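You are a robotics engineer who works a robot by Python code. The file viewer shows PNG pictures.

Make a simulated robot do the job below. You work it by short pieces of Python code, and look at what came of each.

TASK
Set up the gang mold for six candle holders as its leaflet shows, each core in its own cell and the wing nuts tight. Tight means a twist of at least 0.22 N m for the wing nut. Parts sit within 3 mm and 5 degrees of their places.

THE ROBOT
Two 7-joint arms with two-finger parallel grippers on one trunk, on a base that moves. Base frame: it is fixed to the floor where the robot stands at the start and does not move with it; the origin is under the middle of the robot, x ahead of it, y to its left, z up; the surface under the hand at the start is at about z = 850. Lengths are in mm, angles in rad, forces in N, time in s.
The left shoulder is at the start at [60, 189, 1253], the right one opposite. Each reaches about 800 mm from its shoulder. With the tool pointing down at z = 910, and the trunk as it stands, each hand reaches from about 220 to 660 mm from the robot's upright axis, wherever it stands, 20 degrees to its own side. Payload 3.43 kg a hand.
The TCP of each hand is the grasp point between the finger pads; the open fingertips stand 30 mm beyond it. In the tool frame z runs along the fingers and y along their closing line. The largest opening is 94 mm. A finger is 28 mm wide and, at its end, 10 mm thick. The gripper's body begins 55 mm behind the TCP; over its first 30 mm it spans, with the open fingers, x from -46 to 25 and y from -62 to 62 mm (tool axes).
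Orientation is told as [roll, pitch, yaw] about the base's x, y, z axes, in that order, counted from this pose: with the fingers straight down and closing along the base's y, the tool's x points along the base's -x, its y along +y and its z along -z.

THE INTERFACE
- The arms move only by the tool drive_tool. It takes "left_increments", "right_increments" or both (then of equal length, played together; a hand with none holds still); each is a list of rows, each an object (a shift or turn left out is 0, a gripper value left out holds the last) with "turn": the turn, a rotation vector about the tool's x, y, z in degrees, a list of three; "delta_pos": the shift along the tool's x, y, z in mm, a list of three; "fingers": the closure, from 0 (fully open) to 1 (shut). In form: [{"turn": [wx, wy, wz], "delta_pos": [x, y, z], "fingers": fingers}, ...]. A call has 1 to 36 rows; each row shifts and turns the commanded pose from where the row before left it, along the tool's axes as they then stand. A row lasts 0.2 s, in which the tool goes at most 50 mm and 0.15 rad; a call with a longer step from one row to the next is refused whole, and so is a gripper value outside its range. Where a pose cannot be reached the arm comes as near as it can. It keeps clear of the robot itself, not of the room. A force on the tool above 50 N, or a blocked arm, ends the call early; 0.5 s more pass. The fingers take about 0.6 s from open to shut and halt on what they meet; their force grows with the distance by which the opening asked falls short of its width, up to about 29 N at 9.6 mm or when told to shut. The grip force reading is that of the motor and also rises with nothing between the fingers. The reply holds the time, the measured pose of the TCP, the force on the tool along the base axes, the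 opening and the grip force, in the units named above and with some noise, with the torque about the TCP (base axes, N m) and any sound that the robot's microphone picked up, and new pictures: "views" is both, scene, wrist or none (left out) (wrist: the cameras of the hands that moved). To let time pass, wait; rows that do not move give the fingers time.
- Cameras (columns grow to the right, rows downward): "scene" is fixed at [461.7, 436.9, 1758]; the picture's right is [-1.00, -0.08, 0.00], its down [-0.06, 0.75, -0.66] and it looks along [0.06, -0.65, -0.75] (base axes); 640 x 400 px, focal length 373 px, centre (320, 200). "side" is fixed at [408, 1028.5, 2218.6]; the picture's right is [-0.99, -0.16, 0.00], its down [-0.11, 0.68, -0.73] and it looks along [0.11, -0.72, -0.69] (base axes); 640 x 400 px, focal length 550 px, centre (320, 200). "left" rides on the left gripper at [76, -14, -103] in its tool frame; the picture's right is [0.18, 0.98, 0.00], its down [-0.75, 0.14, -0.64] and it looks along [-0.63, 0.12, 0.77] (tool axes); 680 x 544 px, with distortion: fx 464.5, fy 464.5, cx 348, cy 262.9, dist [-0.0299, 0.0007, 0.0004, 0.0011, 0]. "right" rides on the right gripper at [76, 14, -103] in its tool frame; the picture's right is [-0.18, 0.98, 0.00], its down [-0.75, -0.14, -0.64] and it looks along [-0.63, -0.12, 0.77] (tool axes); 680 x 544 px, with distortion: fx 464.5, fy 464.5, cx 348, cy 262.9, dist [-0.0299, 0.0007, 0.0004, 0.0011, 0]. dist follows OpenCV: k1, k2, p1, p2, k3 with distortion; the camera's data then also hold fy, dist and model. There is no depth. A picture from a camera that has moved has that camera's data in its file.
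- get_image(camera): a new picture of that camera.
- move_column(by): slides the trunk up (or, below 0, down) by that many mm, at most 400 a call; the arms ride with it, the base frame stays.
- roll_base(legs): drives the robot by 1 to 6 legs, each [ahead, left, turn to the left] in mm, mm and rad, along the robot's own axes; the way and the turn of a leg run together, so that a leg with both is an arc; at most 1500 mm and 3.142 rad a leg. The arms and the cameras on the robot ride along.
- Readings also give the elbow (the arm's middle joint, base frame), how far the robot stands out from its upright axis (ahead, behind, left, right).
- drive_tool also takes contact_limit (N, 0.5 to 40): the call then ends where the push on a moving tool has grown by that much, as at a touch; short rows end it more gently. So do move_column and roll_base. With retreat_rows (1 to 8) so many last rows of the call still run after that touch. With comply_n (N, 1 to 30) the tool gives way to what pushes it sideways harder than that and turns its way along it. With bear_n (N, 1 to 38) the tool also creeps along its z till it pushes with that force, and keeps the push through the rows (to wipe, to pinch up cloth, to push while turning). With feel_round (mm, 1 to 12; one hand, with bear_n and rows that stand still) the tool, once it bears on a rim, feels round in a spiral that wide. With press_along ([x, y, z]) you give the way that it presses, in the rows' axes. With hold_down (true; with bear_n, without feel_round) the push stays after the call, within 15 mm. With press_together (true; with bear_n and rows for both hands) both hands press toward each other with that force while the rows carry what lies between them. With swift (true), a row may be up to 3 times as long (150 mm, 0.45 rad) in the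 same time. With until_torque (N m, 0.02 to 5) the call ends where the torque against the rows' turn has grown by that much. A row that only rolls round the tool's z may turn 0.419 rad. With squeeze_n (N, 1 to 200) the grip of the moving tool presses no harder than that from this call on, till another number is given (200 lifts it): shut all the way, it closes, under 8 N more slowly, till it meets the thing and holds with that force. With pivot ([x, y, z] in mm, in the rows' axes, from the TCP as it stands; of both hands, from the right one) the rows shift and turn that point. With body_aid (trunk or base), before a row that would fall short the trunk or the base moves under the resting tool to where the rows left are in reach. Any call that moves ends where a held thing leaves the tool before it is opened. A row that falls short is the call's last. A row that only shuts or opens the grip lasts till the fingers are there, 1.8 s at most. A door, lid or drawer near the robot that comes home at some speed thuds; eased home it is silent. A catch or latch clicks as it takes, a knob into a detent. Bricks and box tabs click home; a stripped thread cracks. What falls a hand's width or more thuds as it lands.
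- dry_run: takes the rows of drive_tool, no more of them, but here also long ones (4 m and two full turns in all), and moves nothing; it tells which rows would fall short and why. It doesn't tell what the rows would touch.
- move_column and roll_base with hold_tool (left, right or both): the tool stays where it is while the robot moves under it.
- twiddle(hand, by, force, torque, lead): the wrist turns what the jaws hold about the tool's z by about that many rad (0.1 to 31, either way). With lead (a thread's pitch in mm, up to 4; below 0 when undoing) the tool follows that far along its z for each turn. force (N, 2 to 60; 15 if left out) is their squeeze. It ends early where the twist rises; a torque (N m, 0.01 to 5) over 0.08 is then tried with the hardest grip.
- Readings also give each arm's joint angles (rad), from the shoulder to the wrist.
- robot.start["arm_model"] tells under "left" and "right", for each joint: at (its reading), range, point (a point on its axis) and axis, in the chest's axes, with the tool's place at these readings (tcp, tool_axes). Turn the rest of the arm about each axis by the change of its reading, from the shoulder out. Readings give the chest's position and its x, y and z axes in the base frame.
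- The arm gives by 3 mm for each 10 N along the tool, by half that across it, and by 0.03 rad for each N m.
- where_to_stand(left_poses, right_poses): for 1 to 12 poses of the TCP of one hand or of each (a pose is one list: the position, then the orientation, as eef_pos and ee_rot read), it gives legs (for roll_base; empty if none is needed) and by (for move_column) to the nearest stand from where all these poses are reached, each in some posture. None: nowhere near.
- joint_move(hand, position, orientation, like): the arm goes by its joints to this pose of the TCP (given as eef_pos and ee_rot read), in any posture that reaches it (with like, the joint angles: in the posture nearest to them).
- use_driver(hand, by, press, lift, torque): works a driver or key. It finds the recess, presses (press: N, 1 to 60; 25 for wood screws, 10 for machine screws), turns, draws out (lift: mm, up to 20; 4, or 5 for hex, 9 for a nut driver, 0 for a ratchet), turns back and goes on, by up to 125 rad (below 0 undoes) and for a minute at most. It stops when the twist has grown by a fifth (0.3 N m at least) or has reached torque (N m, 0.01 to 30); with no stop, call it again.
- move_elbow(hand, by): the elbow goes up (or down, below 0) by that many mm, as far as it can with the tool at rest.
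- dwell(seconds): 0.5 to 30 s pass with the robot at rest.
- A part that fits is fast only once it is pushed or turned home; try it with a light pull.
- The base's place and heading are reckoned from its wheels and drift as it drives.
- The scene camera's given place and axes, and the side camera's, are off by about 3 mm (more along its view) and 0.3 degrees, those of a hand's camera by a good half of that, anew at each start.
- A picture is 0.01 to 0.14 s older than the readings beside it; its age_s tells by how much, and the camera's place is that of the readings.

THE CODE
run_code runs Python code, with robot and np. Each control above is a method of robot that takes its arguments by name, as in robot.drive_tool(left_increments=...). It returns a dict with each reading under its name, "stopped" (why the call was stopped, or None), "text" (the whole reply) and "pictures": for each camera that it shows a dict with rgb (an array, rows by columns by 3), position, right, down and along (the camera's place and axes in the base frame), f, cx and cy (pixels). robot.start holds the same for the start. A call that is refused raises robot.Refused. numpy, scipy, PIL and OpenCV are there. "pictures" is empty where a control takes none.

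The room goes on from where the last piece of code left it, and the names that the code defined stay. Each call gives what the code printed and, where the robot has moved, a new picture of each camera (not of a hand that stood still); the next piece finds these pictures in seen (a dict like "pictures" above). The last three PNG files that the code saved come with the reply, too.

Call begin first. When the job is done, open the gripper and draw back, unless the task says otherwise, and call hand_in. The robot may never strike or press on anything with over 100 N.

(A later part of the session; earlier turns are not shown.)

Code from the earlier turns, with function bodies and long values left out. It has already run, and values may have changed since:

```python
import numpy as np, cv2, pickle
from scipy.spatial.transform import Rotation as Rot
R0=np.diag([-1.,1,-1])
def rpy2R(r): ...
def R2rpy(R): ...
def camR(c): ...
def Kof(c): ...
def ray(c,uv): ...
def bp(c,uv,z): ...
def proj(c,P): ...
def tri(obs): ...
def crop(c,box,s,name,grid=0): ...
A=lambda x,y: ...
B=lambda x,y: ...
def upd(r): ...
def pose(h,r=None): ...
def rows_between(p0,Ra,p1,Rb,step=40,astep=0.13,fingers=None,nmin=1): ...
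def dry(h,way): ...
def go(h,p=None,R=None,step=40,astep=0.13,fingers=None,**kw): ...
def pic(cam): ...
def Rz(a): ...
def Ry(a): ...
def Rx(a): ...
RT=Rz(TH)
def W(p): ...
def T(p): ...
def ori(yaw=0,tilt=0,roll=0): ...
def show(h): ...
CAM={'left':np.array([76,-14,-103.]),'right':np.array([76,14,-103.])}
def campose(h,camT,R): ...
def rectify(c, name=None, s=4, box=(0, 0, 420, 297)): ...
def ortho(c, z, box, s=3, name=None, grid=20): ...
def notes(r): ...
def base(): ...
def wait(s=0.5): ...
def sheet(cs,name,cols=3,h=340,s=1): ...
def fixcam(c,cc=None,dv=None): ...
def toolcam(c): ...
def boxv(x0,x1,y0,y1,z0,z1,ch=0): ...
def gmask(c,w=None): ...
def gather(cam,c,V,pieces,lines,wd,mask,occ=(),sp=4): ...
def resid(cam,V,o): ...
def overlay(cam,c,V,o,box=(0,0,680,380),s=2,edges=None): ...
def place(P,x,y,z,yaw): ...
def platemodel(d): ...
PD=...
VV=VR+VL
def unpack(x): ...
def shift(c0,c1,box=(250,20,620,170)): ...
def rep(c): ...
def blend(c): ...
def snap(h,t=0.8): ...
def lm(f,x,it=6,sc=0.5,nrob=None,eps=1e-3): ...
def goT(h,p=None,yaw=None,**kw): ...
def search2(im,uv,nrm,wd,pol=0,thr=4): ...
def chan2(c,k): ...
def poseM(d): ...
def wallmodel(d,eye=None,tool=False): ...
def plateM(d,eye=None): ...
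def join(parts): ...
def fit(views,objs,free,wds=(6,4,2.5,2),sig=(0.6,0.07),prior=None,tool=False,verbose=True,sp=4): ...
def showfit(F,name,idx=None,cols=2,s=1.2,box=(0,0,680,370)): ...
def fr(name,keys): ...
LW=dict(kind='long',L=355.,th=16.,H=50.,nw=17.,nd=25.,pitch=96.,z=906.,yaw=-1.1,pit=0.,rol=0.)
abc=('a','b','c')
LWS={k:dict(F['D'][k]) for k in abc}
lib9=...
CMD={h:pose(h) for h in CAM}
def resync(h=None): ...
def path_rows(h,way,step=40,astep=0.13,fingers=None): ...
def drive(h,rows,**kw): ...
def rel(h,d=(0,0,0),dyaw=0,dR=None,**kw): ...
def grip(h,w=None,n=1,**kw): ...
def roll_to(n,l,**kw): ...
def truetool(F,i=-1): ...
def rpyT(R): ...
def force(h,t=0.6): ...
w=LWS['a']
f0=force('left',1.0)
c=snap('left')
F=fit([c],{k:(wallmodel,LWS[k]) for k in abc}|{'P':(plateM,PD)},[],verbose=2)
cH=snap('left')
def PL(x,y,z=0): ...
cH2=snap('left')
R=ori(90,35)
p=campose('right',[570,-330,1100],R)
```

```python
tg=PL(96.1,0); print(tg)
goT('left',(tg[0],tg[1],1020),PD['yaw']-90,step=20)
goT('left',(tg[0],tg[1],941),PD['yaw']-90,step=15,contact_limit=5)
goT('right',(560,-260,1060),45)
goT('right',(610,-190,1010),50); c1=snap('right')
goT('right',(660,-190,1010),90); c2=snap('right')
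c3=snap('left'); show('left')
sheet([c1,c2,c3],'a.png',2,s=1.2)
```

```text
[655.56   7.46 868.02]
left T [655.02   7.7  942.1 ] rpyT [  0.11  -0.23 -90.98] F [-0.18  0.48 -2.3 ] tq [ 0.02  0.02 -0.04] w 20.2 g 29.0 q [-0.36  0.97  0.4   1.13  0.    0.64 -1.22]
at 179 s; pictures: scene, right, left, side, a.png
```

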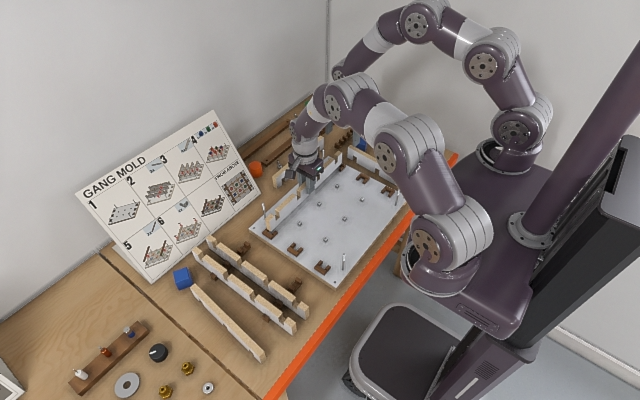

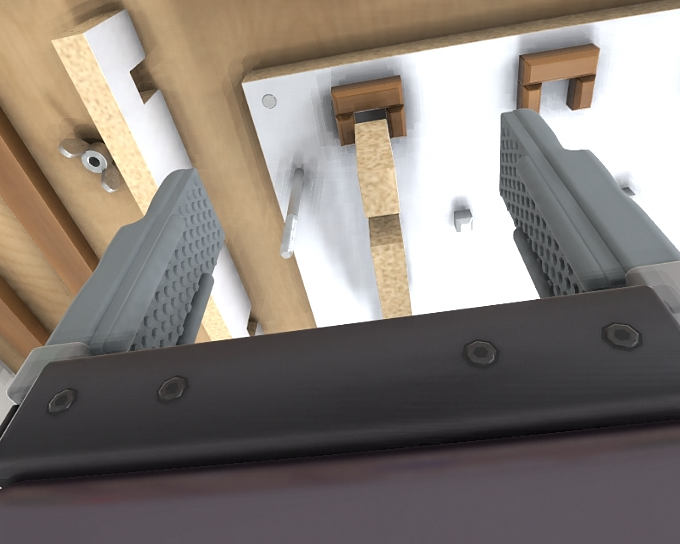

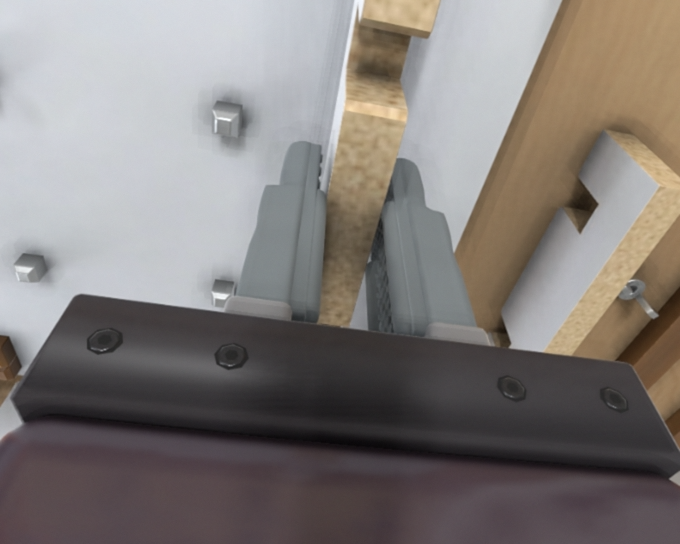

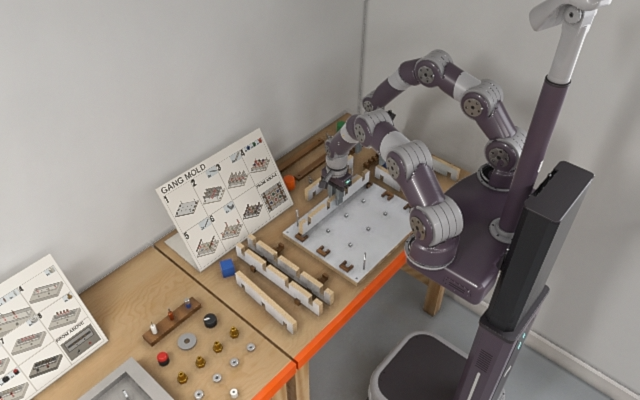

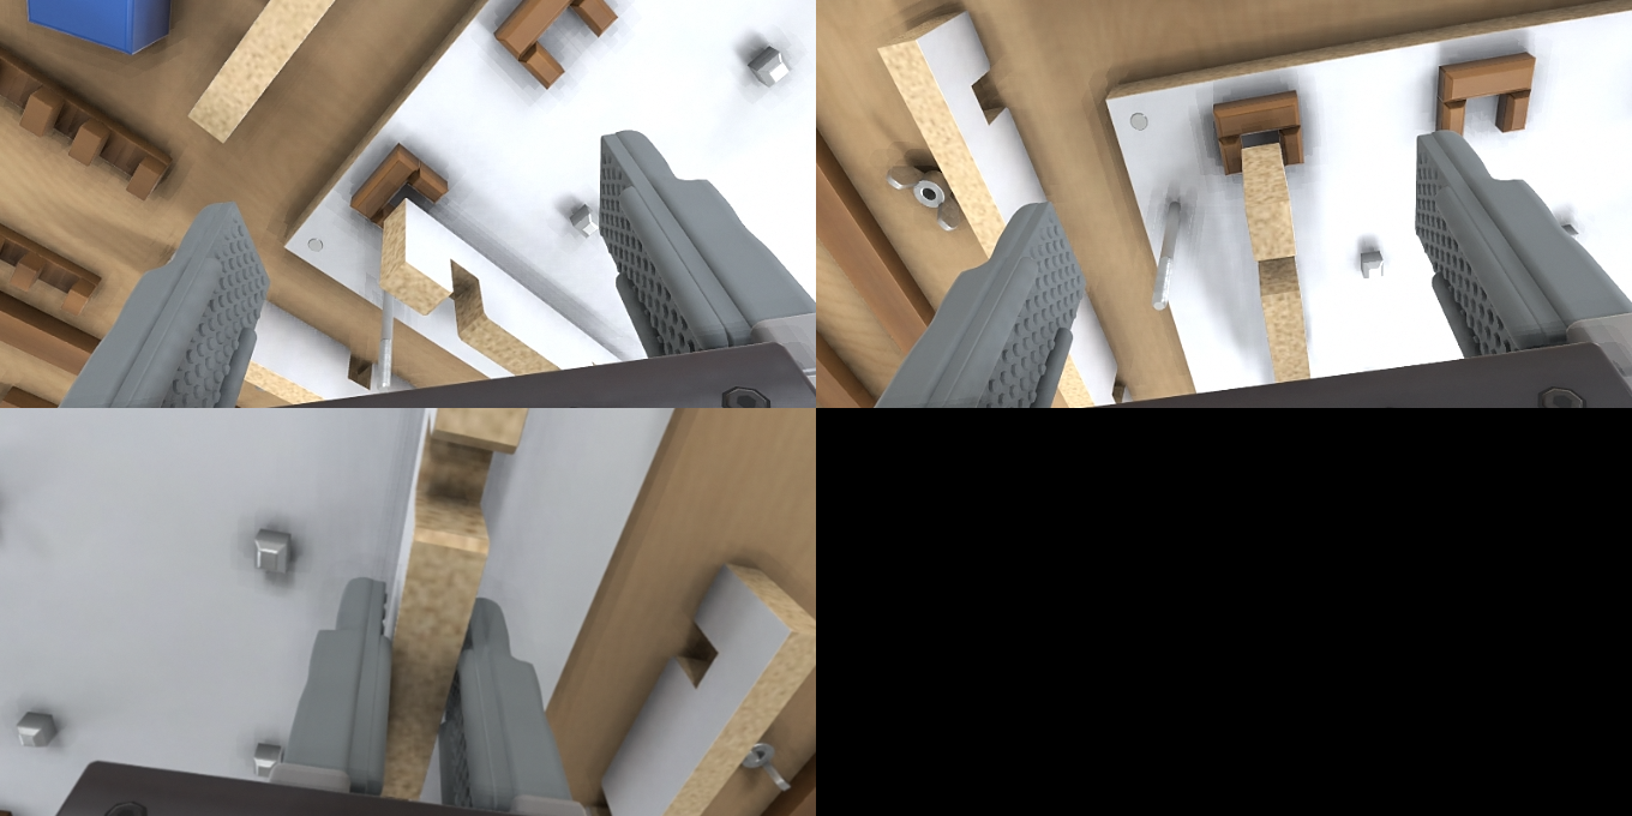

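```python
lib10=r'''
def pinsM(d,eye=None):
    V=[];pc=[]
    for i in (-.5,.5):
        for j in (-1,0,1):
            x,y,h=i*96.05,j*96.05,d['pw']/2; n=len(V)
            V+=list(boxv(x-h,x+h,y-h,y+h,0,d['ph'],2.0)); pc.append((list(range(n,len(V))),'L',1))
    return W(place(V,d['x'],d['y'],d['z'],d['yaw'])),pc,[]
def plateP(d,eye=None): return join([platemodel(d),pinsM(d)])
def wallM(d,eye=None,tool=False):
    V,pc,ln=wallmodel(d,eye,tool)
    M,t=poseM(d)
    if not tool: M=RT@M; t=W(t)
    else: M=R0@M; t=R0@t
    e=np.array([0,1e3,1e3]) if eye is None else M.T@(eye-t)
    n=len(V); X=[]
    def v(*p): X.append(p); return n+len(X)-1
    L=d['L']/2; h=d['th']/2; H=d['H']
    for u in (1,-1):
        for s in (1,-1):
            i,j,k=v(u*L,s*h,-4),v(u*L,s*h,-H+4),v(u*L,0,-4)
            if u*e[0]>L+15 and s*e[1]<h+1: ln.append((i,j,k,'C',0,(0,)))
    if d['kind']=='long':
        for q in np.array([-1.5,-.5,.5,1.5])*d['pitch']:
            for u in (1,-1):
                x=q+u*d['nw']/2
                i,j,k=v(x,-h+2,-d['nd']),v(x,h-2,-d['nd']),v(q,0,-d['nd'])
                if 5<u*(x-e[0])<0.55*e[2] and abs(e[1])<25: ln.append((i,j,k,'L',0,(0,)))
                i,j,k=v(x,-h+2,-2),v(x,h-2,-2),v(x+5*u,0,-2)
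                if 10<u*(e[0]-x)<0.8*e[2] and abs(e[1])<25: ln.append((i,j,k,'L',-1,(0,)))
    return np.vstack([V,np.array(X)@M.T+t]),pc,ln
def inplate(d,P=None):
    P=P or PD
    return np.r_[(np.array([d['x']-P['x'],d['y']-P['y'],d['z']-P['z']]))@Rz(P['yaw']),d['yaw']-P['yaw'],d.get('pit',0),d.get('rol',0)]
'''
open('lib10.py','w').write(lib10); exec(lib10)
PD.update(pw=10.,ph=10.)
F=fit(VV[::2],{'P':(plateP,PD)},fr('P','pw ph'),wds=(2.5,2)); PD.update(pw=F['D']['P']['pw'],ph=F['D']['P']['ph'])
w=dict(LW,x=tg[0],y=tg[1],z=938.,yaw=PD['yaw']-90)
F=fit([c1,c2,c3],{'P':(plateP,PD),'w':(wallM,w)},fr('w','x y z yaw pit rol'),verbose=2,prior=dict(pit=1,rol=2))
print(inplate(F['D']['w'])); showfit(F,'a.png',s=2,box=(150,0,560,330))
```

```text
N 2603 med 0.16 P.pw=10.13(0.06) P.ph=11.32(0.19)
N 626 med 0.23 w.x=655.82(0.20) w.y=8.75(0.15) w.z=936.31(0.59) w.yaw=-91.14(0.09) w.pit=-0.69(0.25) w.rol=0.62(0.20)
[[ 0.71  0.14  0.19 -0.03 -0.14 -0.02]
 [-0.01 -0.14 -0.71 -0.01  0.06  0.03]
 [ 0.09  0.74 -0.48  0.06 -0.01  0.01]]
[ 96.34   1.3   68.29 -90.03  -0.69   0.62]
at 179 s; pictures: a.png
```

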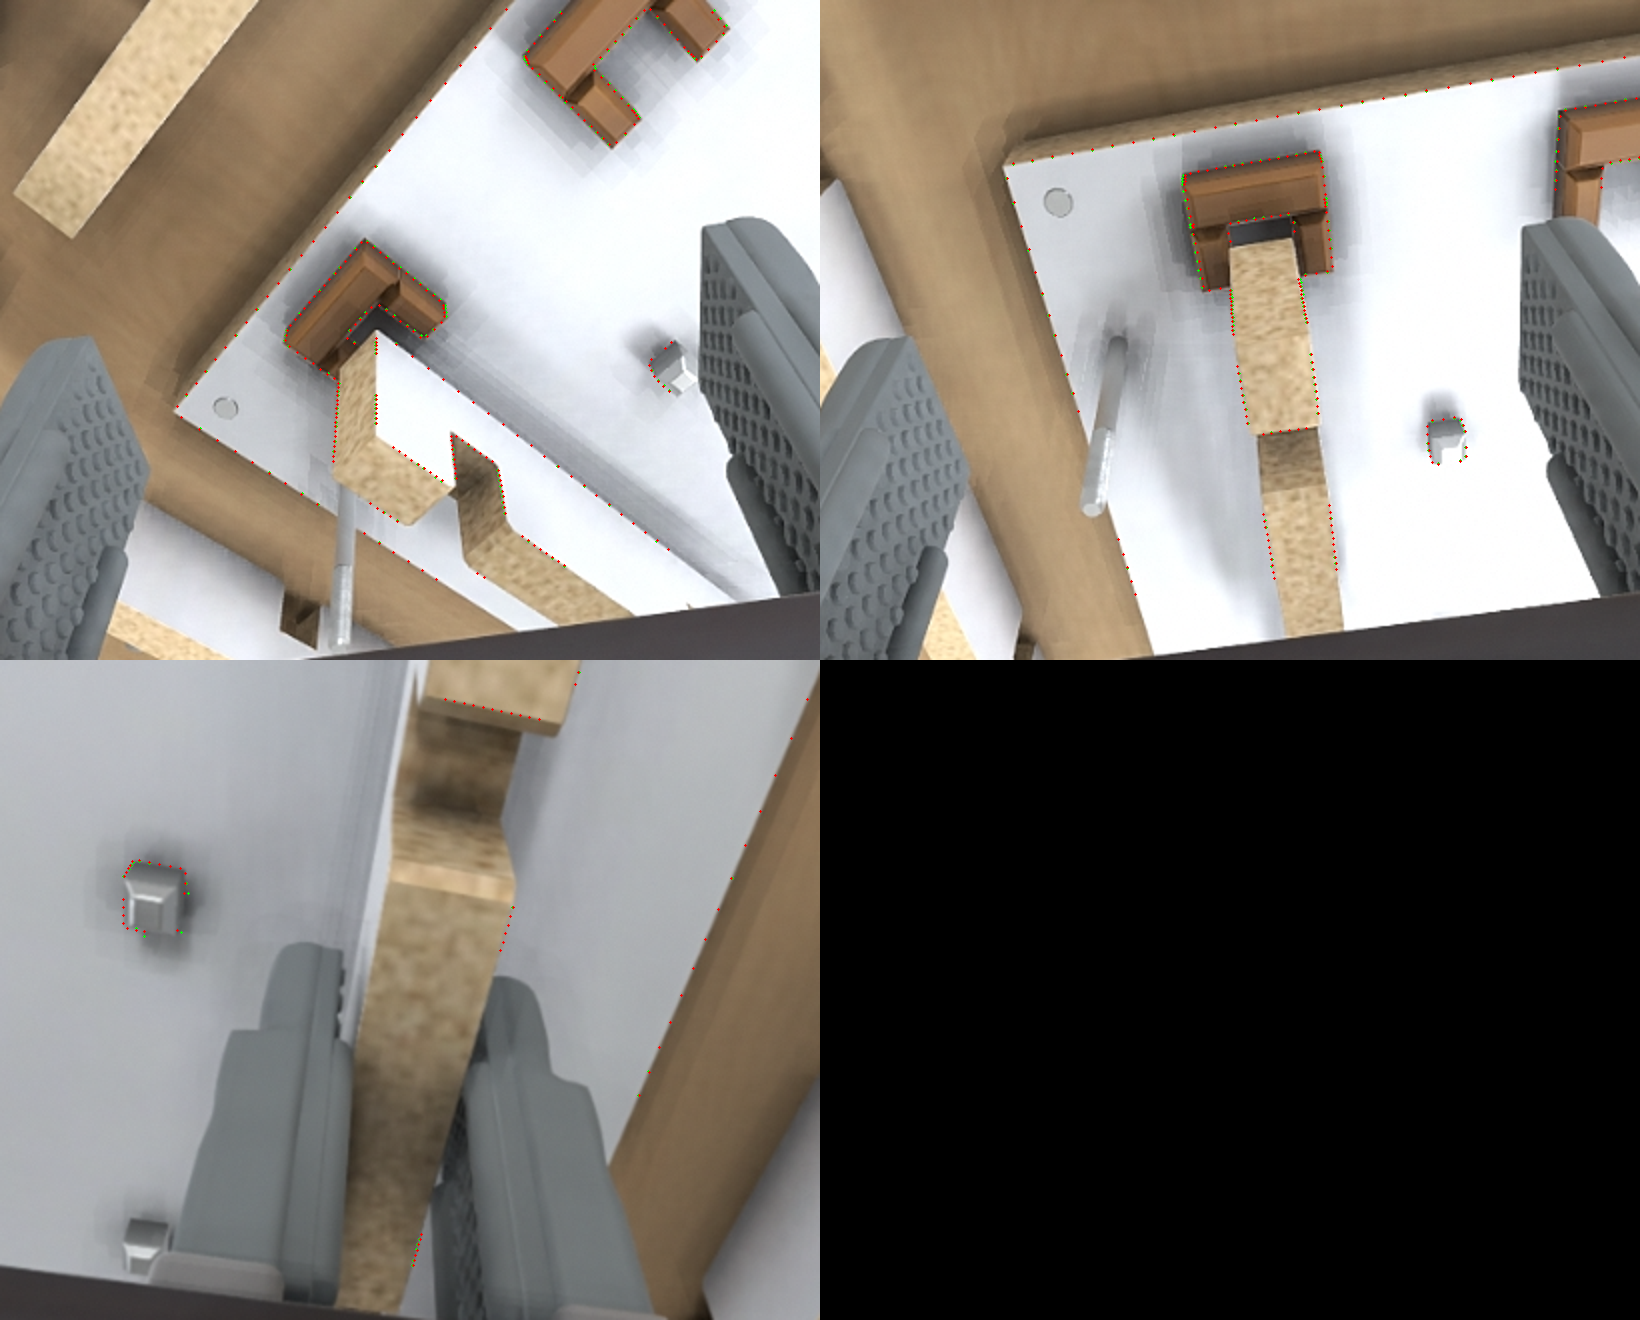

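```python
goT('right',(620,-190,1010),55)
rel('left',(-0.3,-0.8,-8),step=4,contact_limit=4); show('left')
r=rel('left',(0,0,-17),step=2,contact_limit=6); show('left'); print(force('left'))
c1=snap('right'); c3=snap('left')
w=dict(LW,x=tg[0],y=tg[1],z=918.,yaw=PD['yaw']-90)
F=fit([c1,c3],{'P':(plateP,PD),'w':(wallM,w)},fr('w','x y z yaw pit rol'),verbose=2,prior=dict(pit=1,rol=2))
print(inplate(F['D']['w'])); showfit(F,'a.png',s=2,box=(150,0,560,330))
```

```text
left T [654.61   6.63 932.2 ] rpyT [  0.11  -0.23 -90.98] F [-0.56 -0.23 -1.1 ] tq [ 0.    0.05 -0.01] w 20.2 g 28.8 q [-0.37  0.99  0.4   1.11  0.    0.63 -1.21]
  >> stopped in row 5 (left hand): the force on the tool changed by as much as was asked; the commanded pose now lies on the row's line, as far along as the tool got
STOP: stopped in row 5 (left hand): the force on the tool changed by as much as was asked; the commanded pose now lies on the row's line, as far along as the tool got
left T [655.73   6.14 927.8 ] rpyT [ -0.06  -0.74 -90.98] F [-0.84 -0.16 -1.1 ] tq [ 0.02 -0.01  0.03] w 20.2 g 28.7 q [-0.36  1.    0.4   1.1   0.02  0.63 -1.23]
(array([ 0.03,  0.72, -0.4 ]), array([-0.23,  0.05, -0.04]))
N 307 med 0.23 w.x=657.06(0.29) w.y=7.55(0.23) w.z=917.39(1.11) w.yaw=-90.88(0.19) w.pit=-0.25(0.61) w.rol=2.31(0.27)
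[[-0.21 -0.19 -0.31  0.    0.02  0.07]
 [-0.77  0.45 -0.17  0.   -0.02 -0.01]]
[ 97.59   0.12  49.37 -89.77  -0.25   2.31]
at 185 s; pictures: scene, right, left, side, a.png
```

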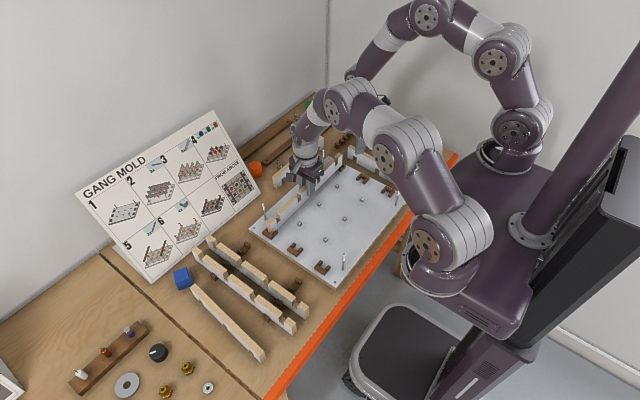

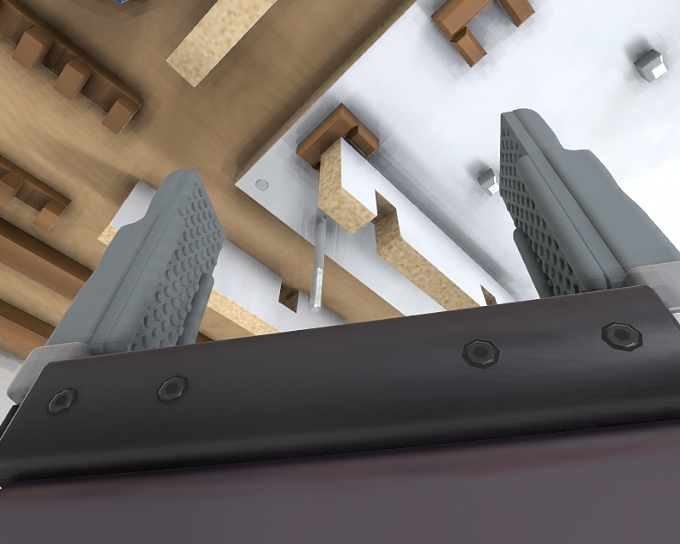

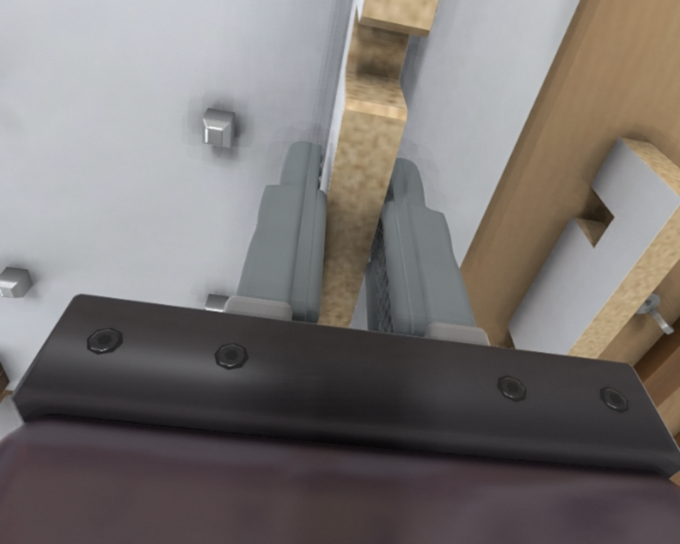

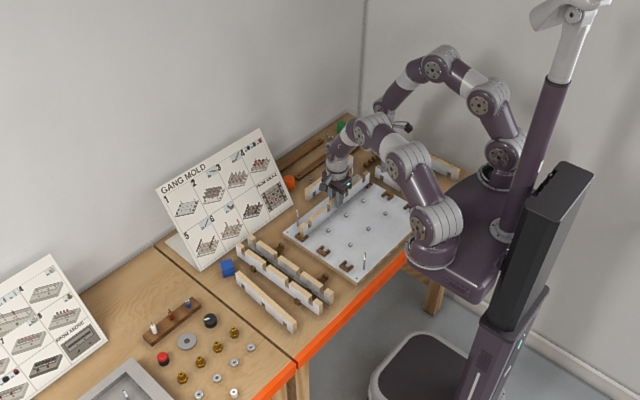

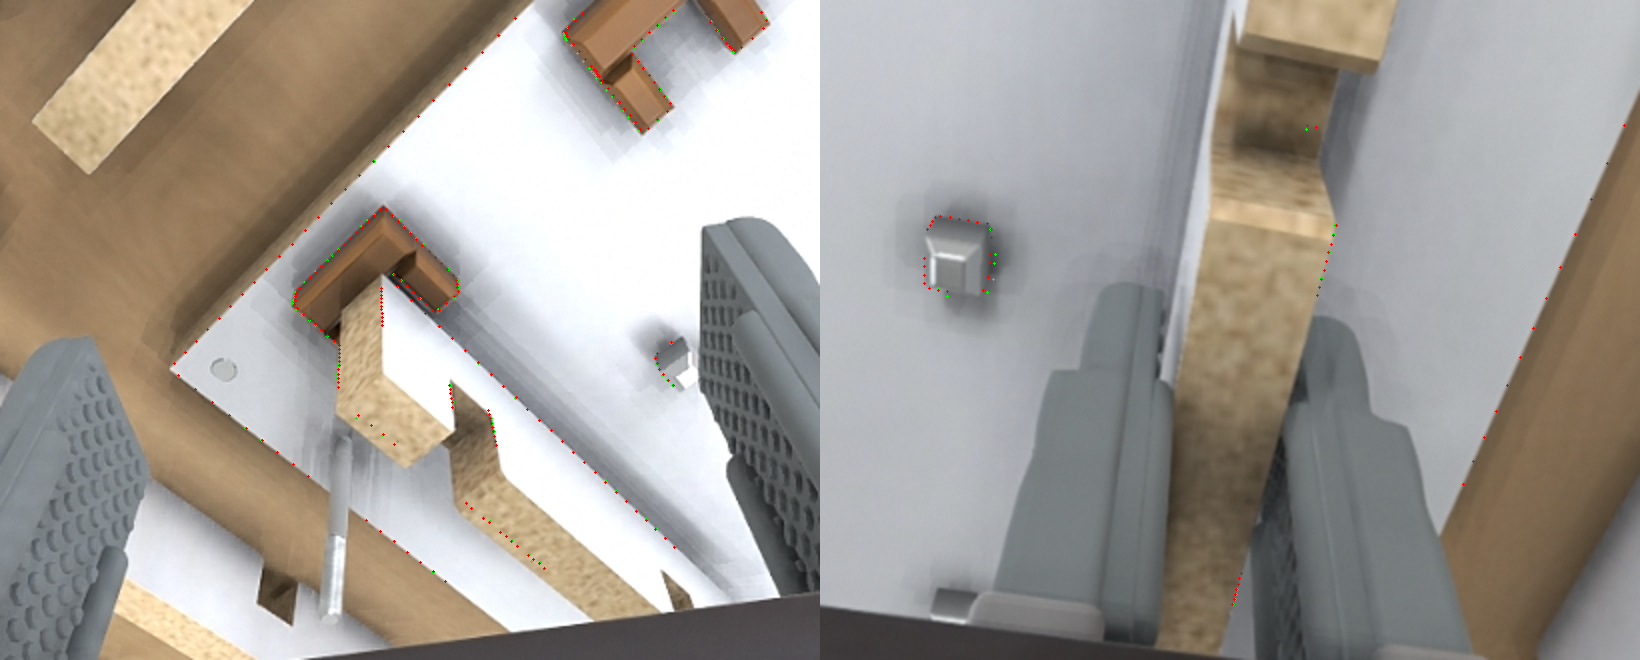

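```python
w=dict(LW,x=tg[0],y=tg[1],z=925.,yaw=PD['yaw']-90,pit=-1.0)
F=fit([c1,c3],{'P':(plateP,PD),'w':(wallM,w)},fr('w','x y z yaw pit rol'),verbose=2,prior=dict(pit=1,rol=2))
print(inplate(F['D']['w'])); showfit(F,'a.png',s=2,box=(150,0,560,330))
goT('right',(660,-180,1000),90); c2=snap('right')
sheet([crop(c1,(280,90,420,240),6,None),crop(c2,(300,60,440,210),6,None)],'b.png',2)
```

```text
N 354 med 0.21 w.x=656.18(0.22) w.y=6.97(0.22) w.z=923.31(0.73) w.yaw=-90.78(0.16) w.pit=-1.26(0.47) w.rol=-0.06(0.22)
[[-0.34 -0.07 -0.37 -0.03 -0.03  0.1 ]
 [-0.65  0.47 -0.14  0.01  0.05  0.01]]
[ 96.73  -0.47  55.29 -89.68  -1.26  -0.06]
at 187 s; pictures: scene, right, side, a.png, b.png
```

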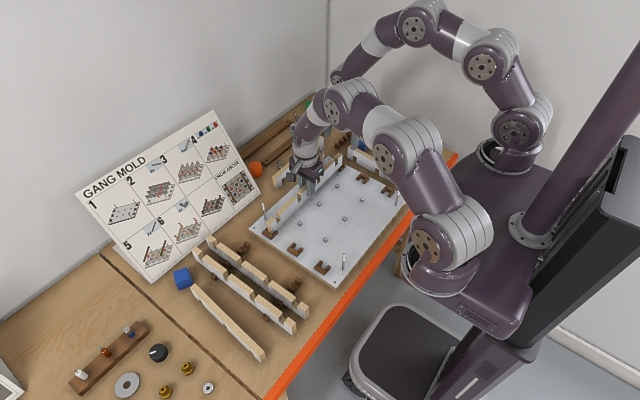

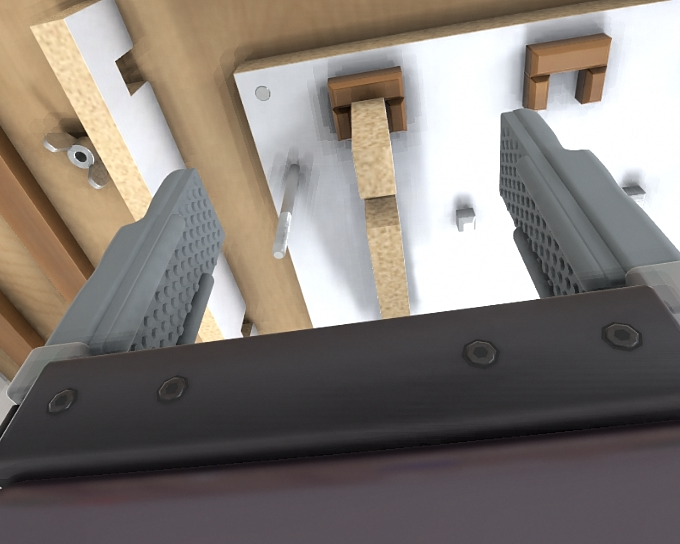

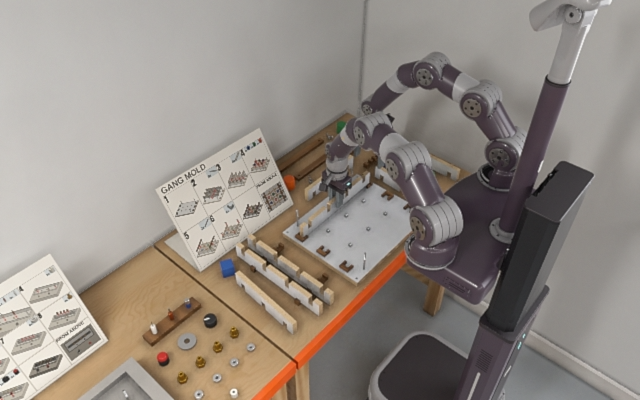

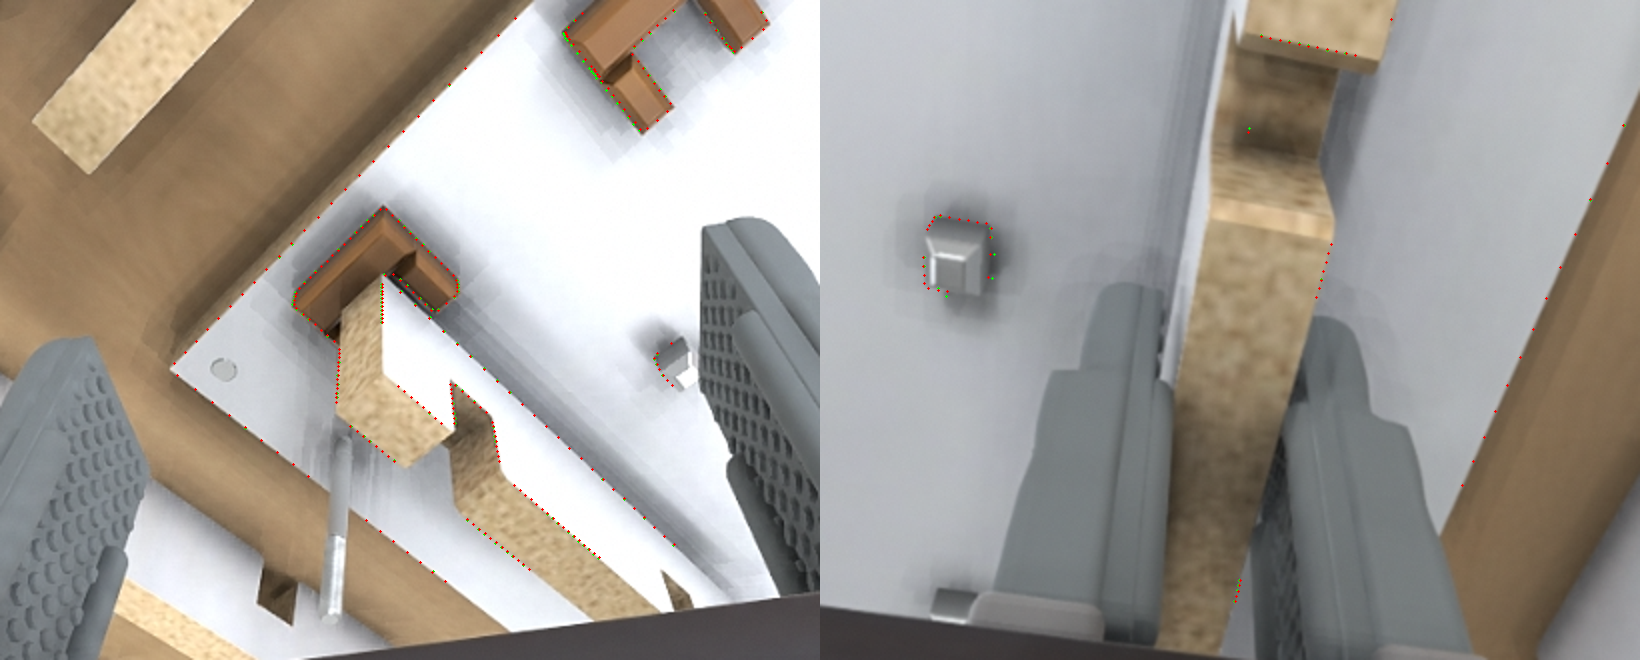

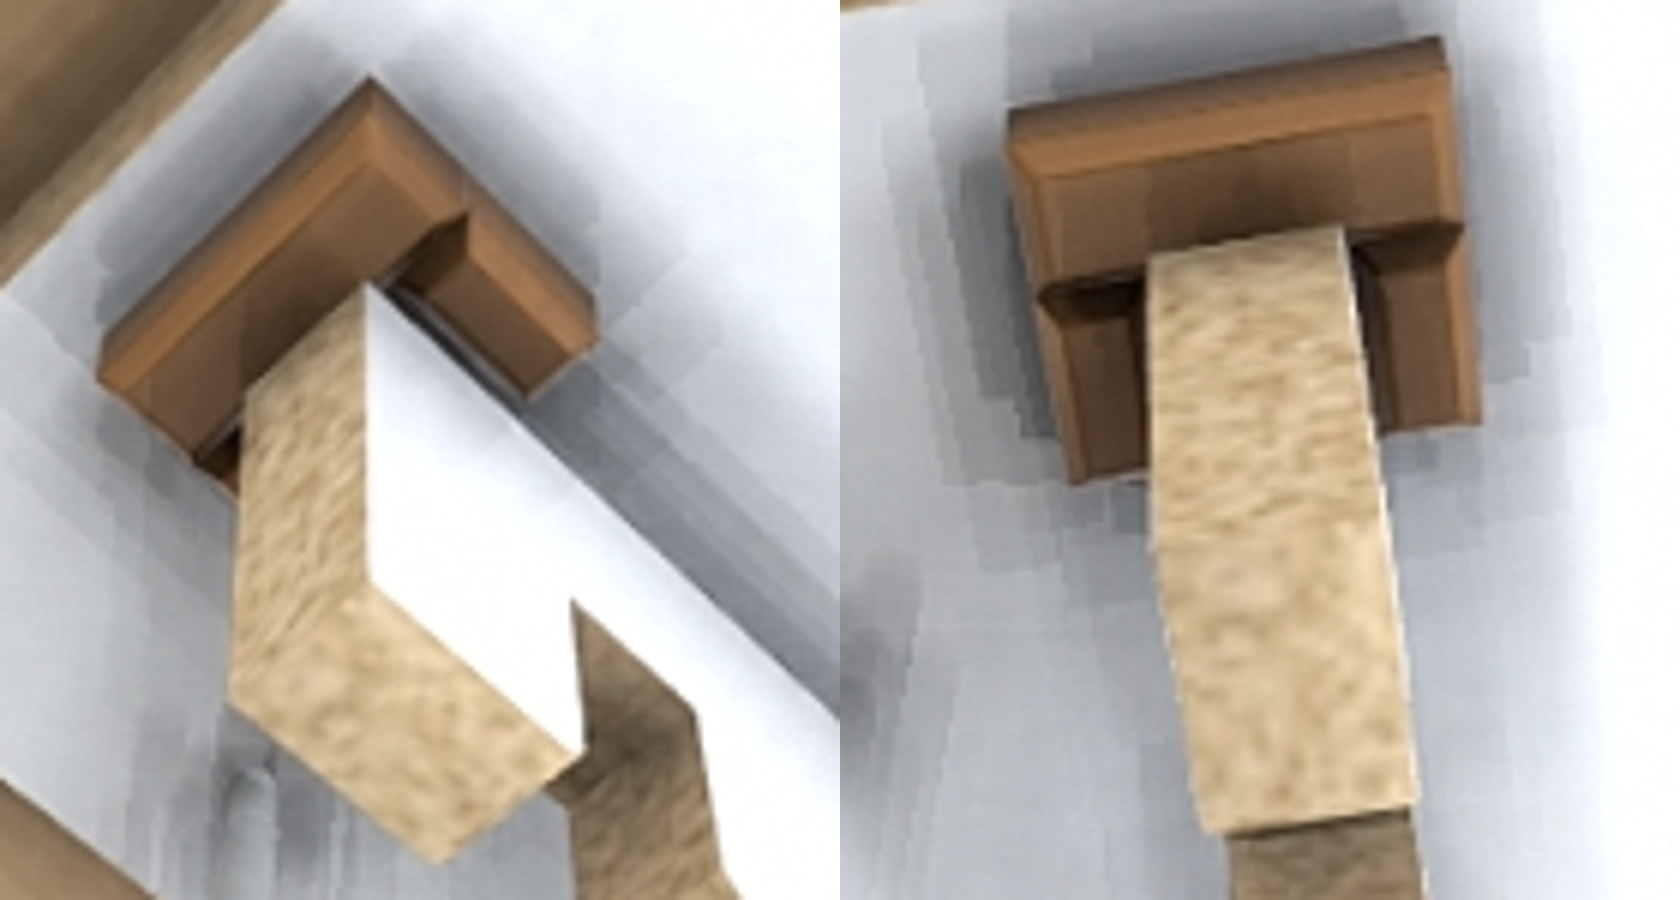

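```python
CMD['left']=(CMD['left'][0],ori(-90.98,0))
rel('left',(0,1.3,0),step=1); print(force('left')); show('left')
r=rel('left',(0,0,-10),step=1,contact_limit=6); show('left'); print(force('left'))
c2=snap('right'); c3=snap('left')
w=dict(LW,x=tg[0],y=tg[1],z=T(c3['tcp'])[2]-3.5,yaw=PD['yaw']-90)
F=fit([c2,c3],{'P':(plateP,PD),'w':(wallM,w)},fr('w','x y z yaw pit rol'),verbose=2,prior=dict(pit=1,rol=2))
print(inplate(F['D']['w'])); crop(c2,(300,60,440,210),6,'a.png')
```

```text
(array([-0.62,  0.44, -0.5 ]), array([-0.13,  0.05,  0.01]))
left T [656.16   6.4  927.  ] rpyT [  0.    -0.17 -90.98] F [-0.62  0.44 -0.5 ] tq [-0.13  0.05  0.01] w 20.0 g 29.5 q [-0.37  1.01  0.39  1.1   0.    0.63 -1.22]
  >> stopped in row 4 (left hand): the force on the tool changed by as much as was asked; the commanded pose now lies on the row's line, as far along as the tool got
STOP: stopped in row 4 (left hand): the force on the tool changed by as much as was asked; the commanded pose now lies on the row's line, as far along as the tool got
left T [654.21   7.67 925.4 ] rpyT [  0.11   0.11 -91.04] F [ 1.27 -0.16 -2.1 ] tq [-0.02 -0.02 -0.08] w 20.0 g 28.9 q [-0.37  1.01  0.4   1.1  -0.01  0.63 -1.21]
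(array([ 0.67,  0.06, -1.7 ]), array([-0.  , -0.01, -0.02]))
N 329 med 0.26 w.x=654.98(0.32) w.y=9.17(0.42) w.z=922.65(1.46) w.yaw=-91.07(0.14) w.pit=-0.88(0.75) w.rol=0.27(1.18)
[[ 0.07 -0.17 -0.27  0.   -0.    0.02]
 [ 0.01  0.59  0.58  0.02 -0.02 -0.05]]
[ 95.49   1.7   54.63 -89.96  -0.88   0.27]
at 192 s; pictures: scene, side, a.png
```

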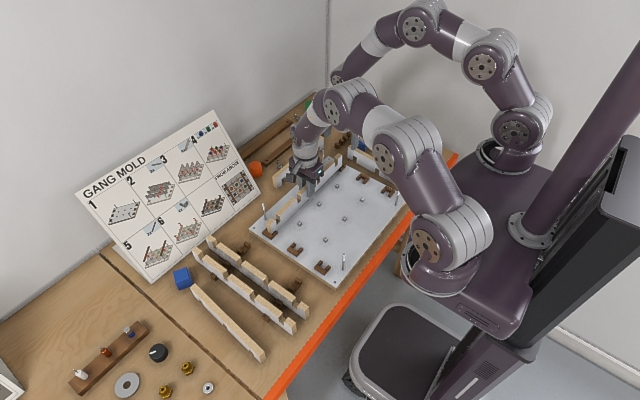

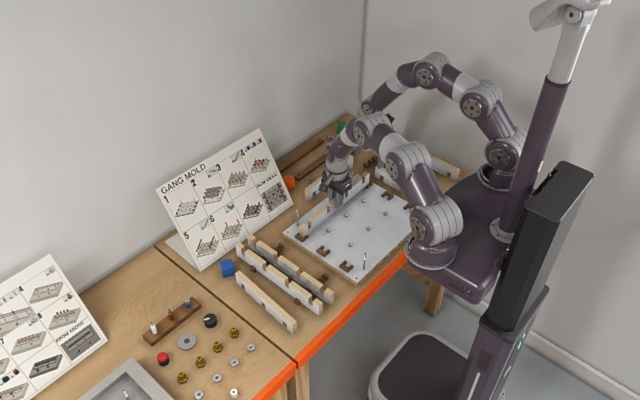

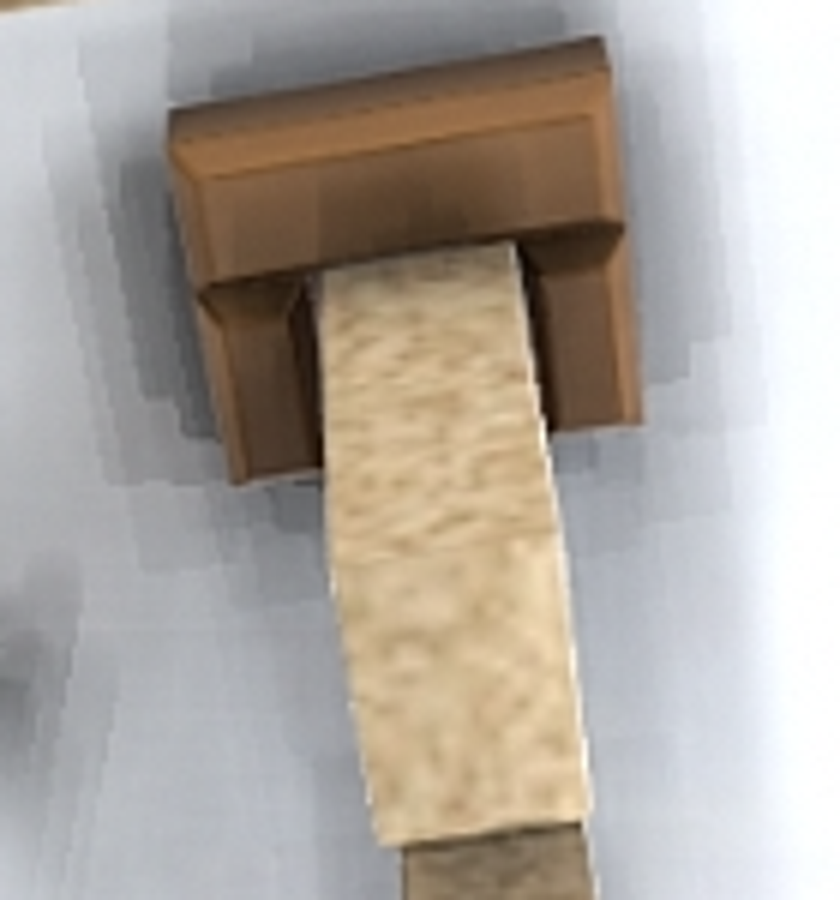

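```python
r=rel('left',(0,0,-9),step=1,contact_limit=10); show('left'); print(force('left'))
c2=snap('right'); c3=snap('left')
w=dict(LW,x=tg[0],y=tg[1],z=T(c3['tcp'])[2]-3.,yaw=PD['yaw']-90)
F=fit([c2,c3],{'P':(plateP,PD),'w':(wallM,w)},fr('w','x y z yaw pit rol'),verbose=2,prior=dict(pit=1,rol=2))
print(inplate(F['D']['w'])); sheet([crop(c2,(300,60,440,210),5,None),crop(c3,(250,0,500,250),3,None)],'a.png',2)
```

```text
>> stopped in row 6 (left hand): the force on the tool changed by as much as was asked; the commanded pose now lies on the row's line, as far along as the tool got
STOP: stopped in row 6 (left hand): the force on the tool changed by as much as was asked; the commanded pose now lies on the row's line, as far along as the tool got
left T [654.62   7.57 925.4 ] rpyT [  0.     0.06 -91.04] F [-1.01  2.43 -0.3 ] tq [-0.08  0.05 -0.13] w 20.0 g 28.9 q [-0.37  1.01  0.39  1.1  -0.    0.63 -1.21]
(array([-0.23,  3.26,  0.1 ]), array([ 0.09, -0.04,  0.04]))
N 331 med 0.2 w.x=655.05(0.25) w.y=7.77(0.28) w.z=923.84(1.08) w.yaw=-90.99(0.10) w.pit=-1.24(0.50) w.rol=-0.22(0.93)
[[-0.06 -0.29 -0.42 -0.    0.    0.02]
 [ 0.11  0.69  0.56  0.03 -0.02 -0.04]]
[ 95.58   0.3   55.82 -89.88  -1.24  -0.22]
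at 196 s; pictures: scene, side, a.png
```

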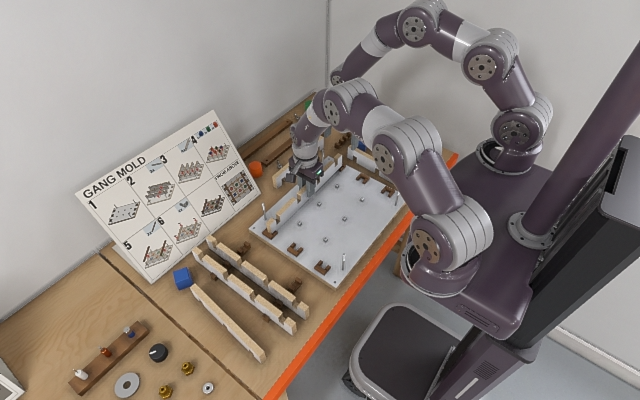

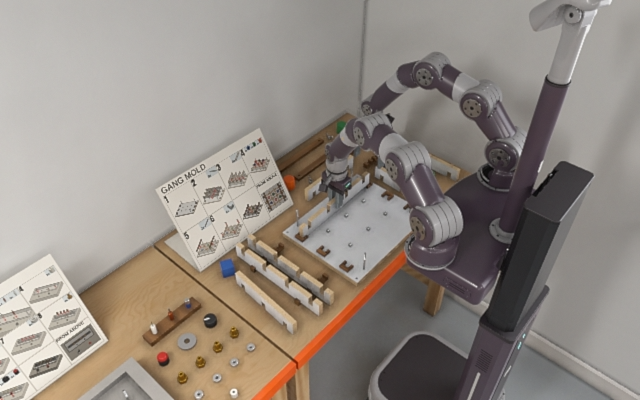

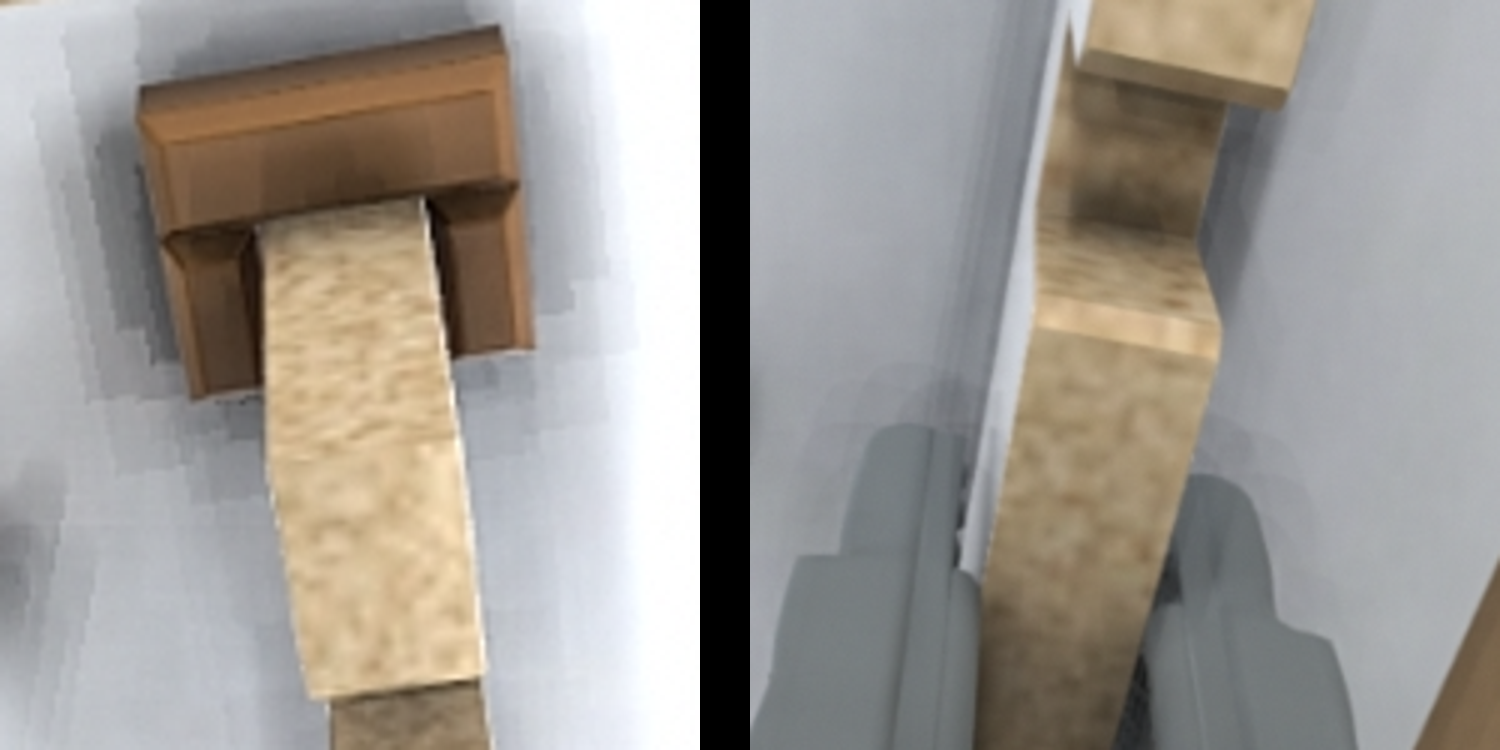

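```python
goT('right',(610,-160,1000),40); c1=snap('right')
goT('right',(590,-110,1010),10); c4=snap('right')
F=fit([c1,c2,c3,c4],{'P':(plateP,PD),'w':(wallM,F['D']['w'])},fr('w','x y z yaw pit rol'),verbose=2,prior=dict(pit=1,rol=2))
print(inplate(F['D']['w'])); showfit(F,'a.png',idx=[0,3],s=2,cols=1)
```

```text
N 901 med 0.21 w.x=655.20(0.16) w.y=7.51(0.10) w.z=923.55(0.36) w.yaw=-90.99(0.06) w.pit=-1.64(0.14) w.rol=0.01(0.14)
[[-0.03 -0.7  -0.15  0.   -0.02 -0.  ]
 [ 0.16 -0.28 -0.34 -0.02  0.05  0.04]
 [ 0.16  0.55  0.56  0.04  0.01 -0.05]
 [-0.62 -0.14  0.46 -0.07 -0.04  0.06]]
[ 95.74   0.04  55.53 -89.88  -1.64   0.01]
at 201 s; pictures: scene, right, side, a.png
```

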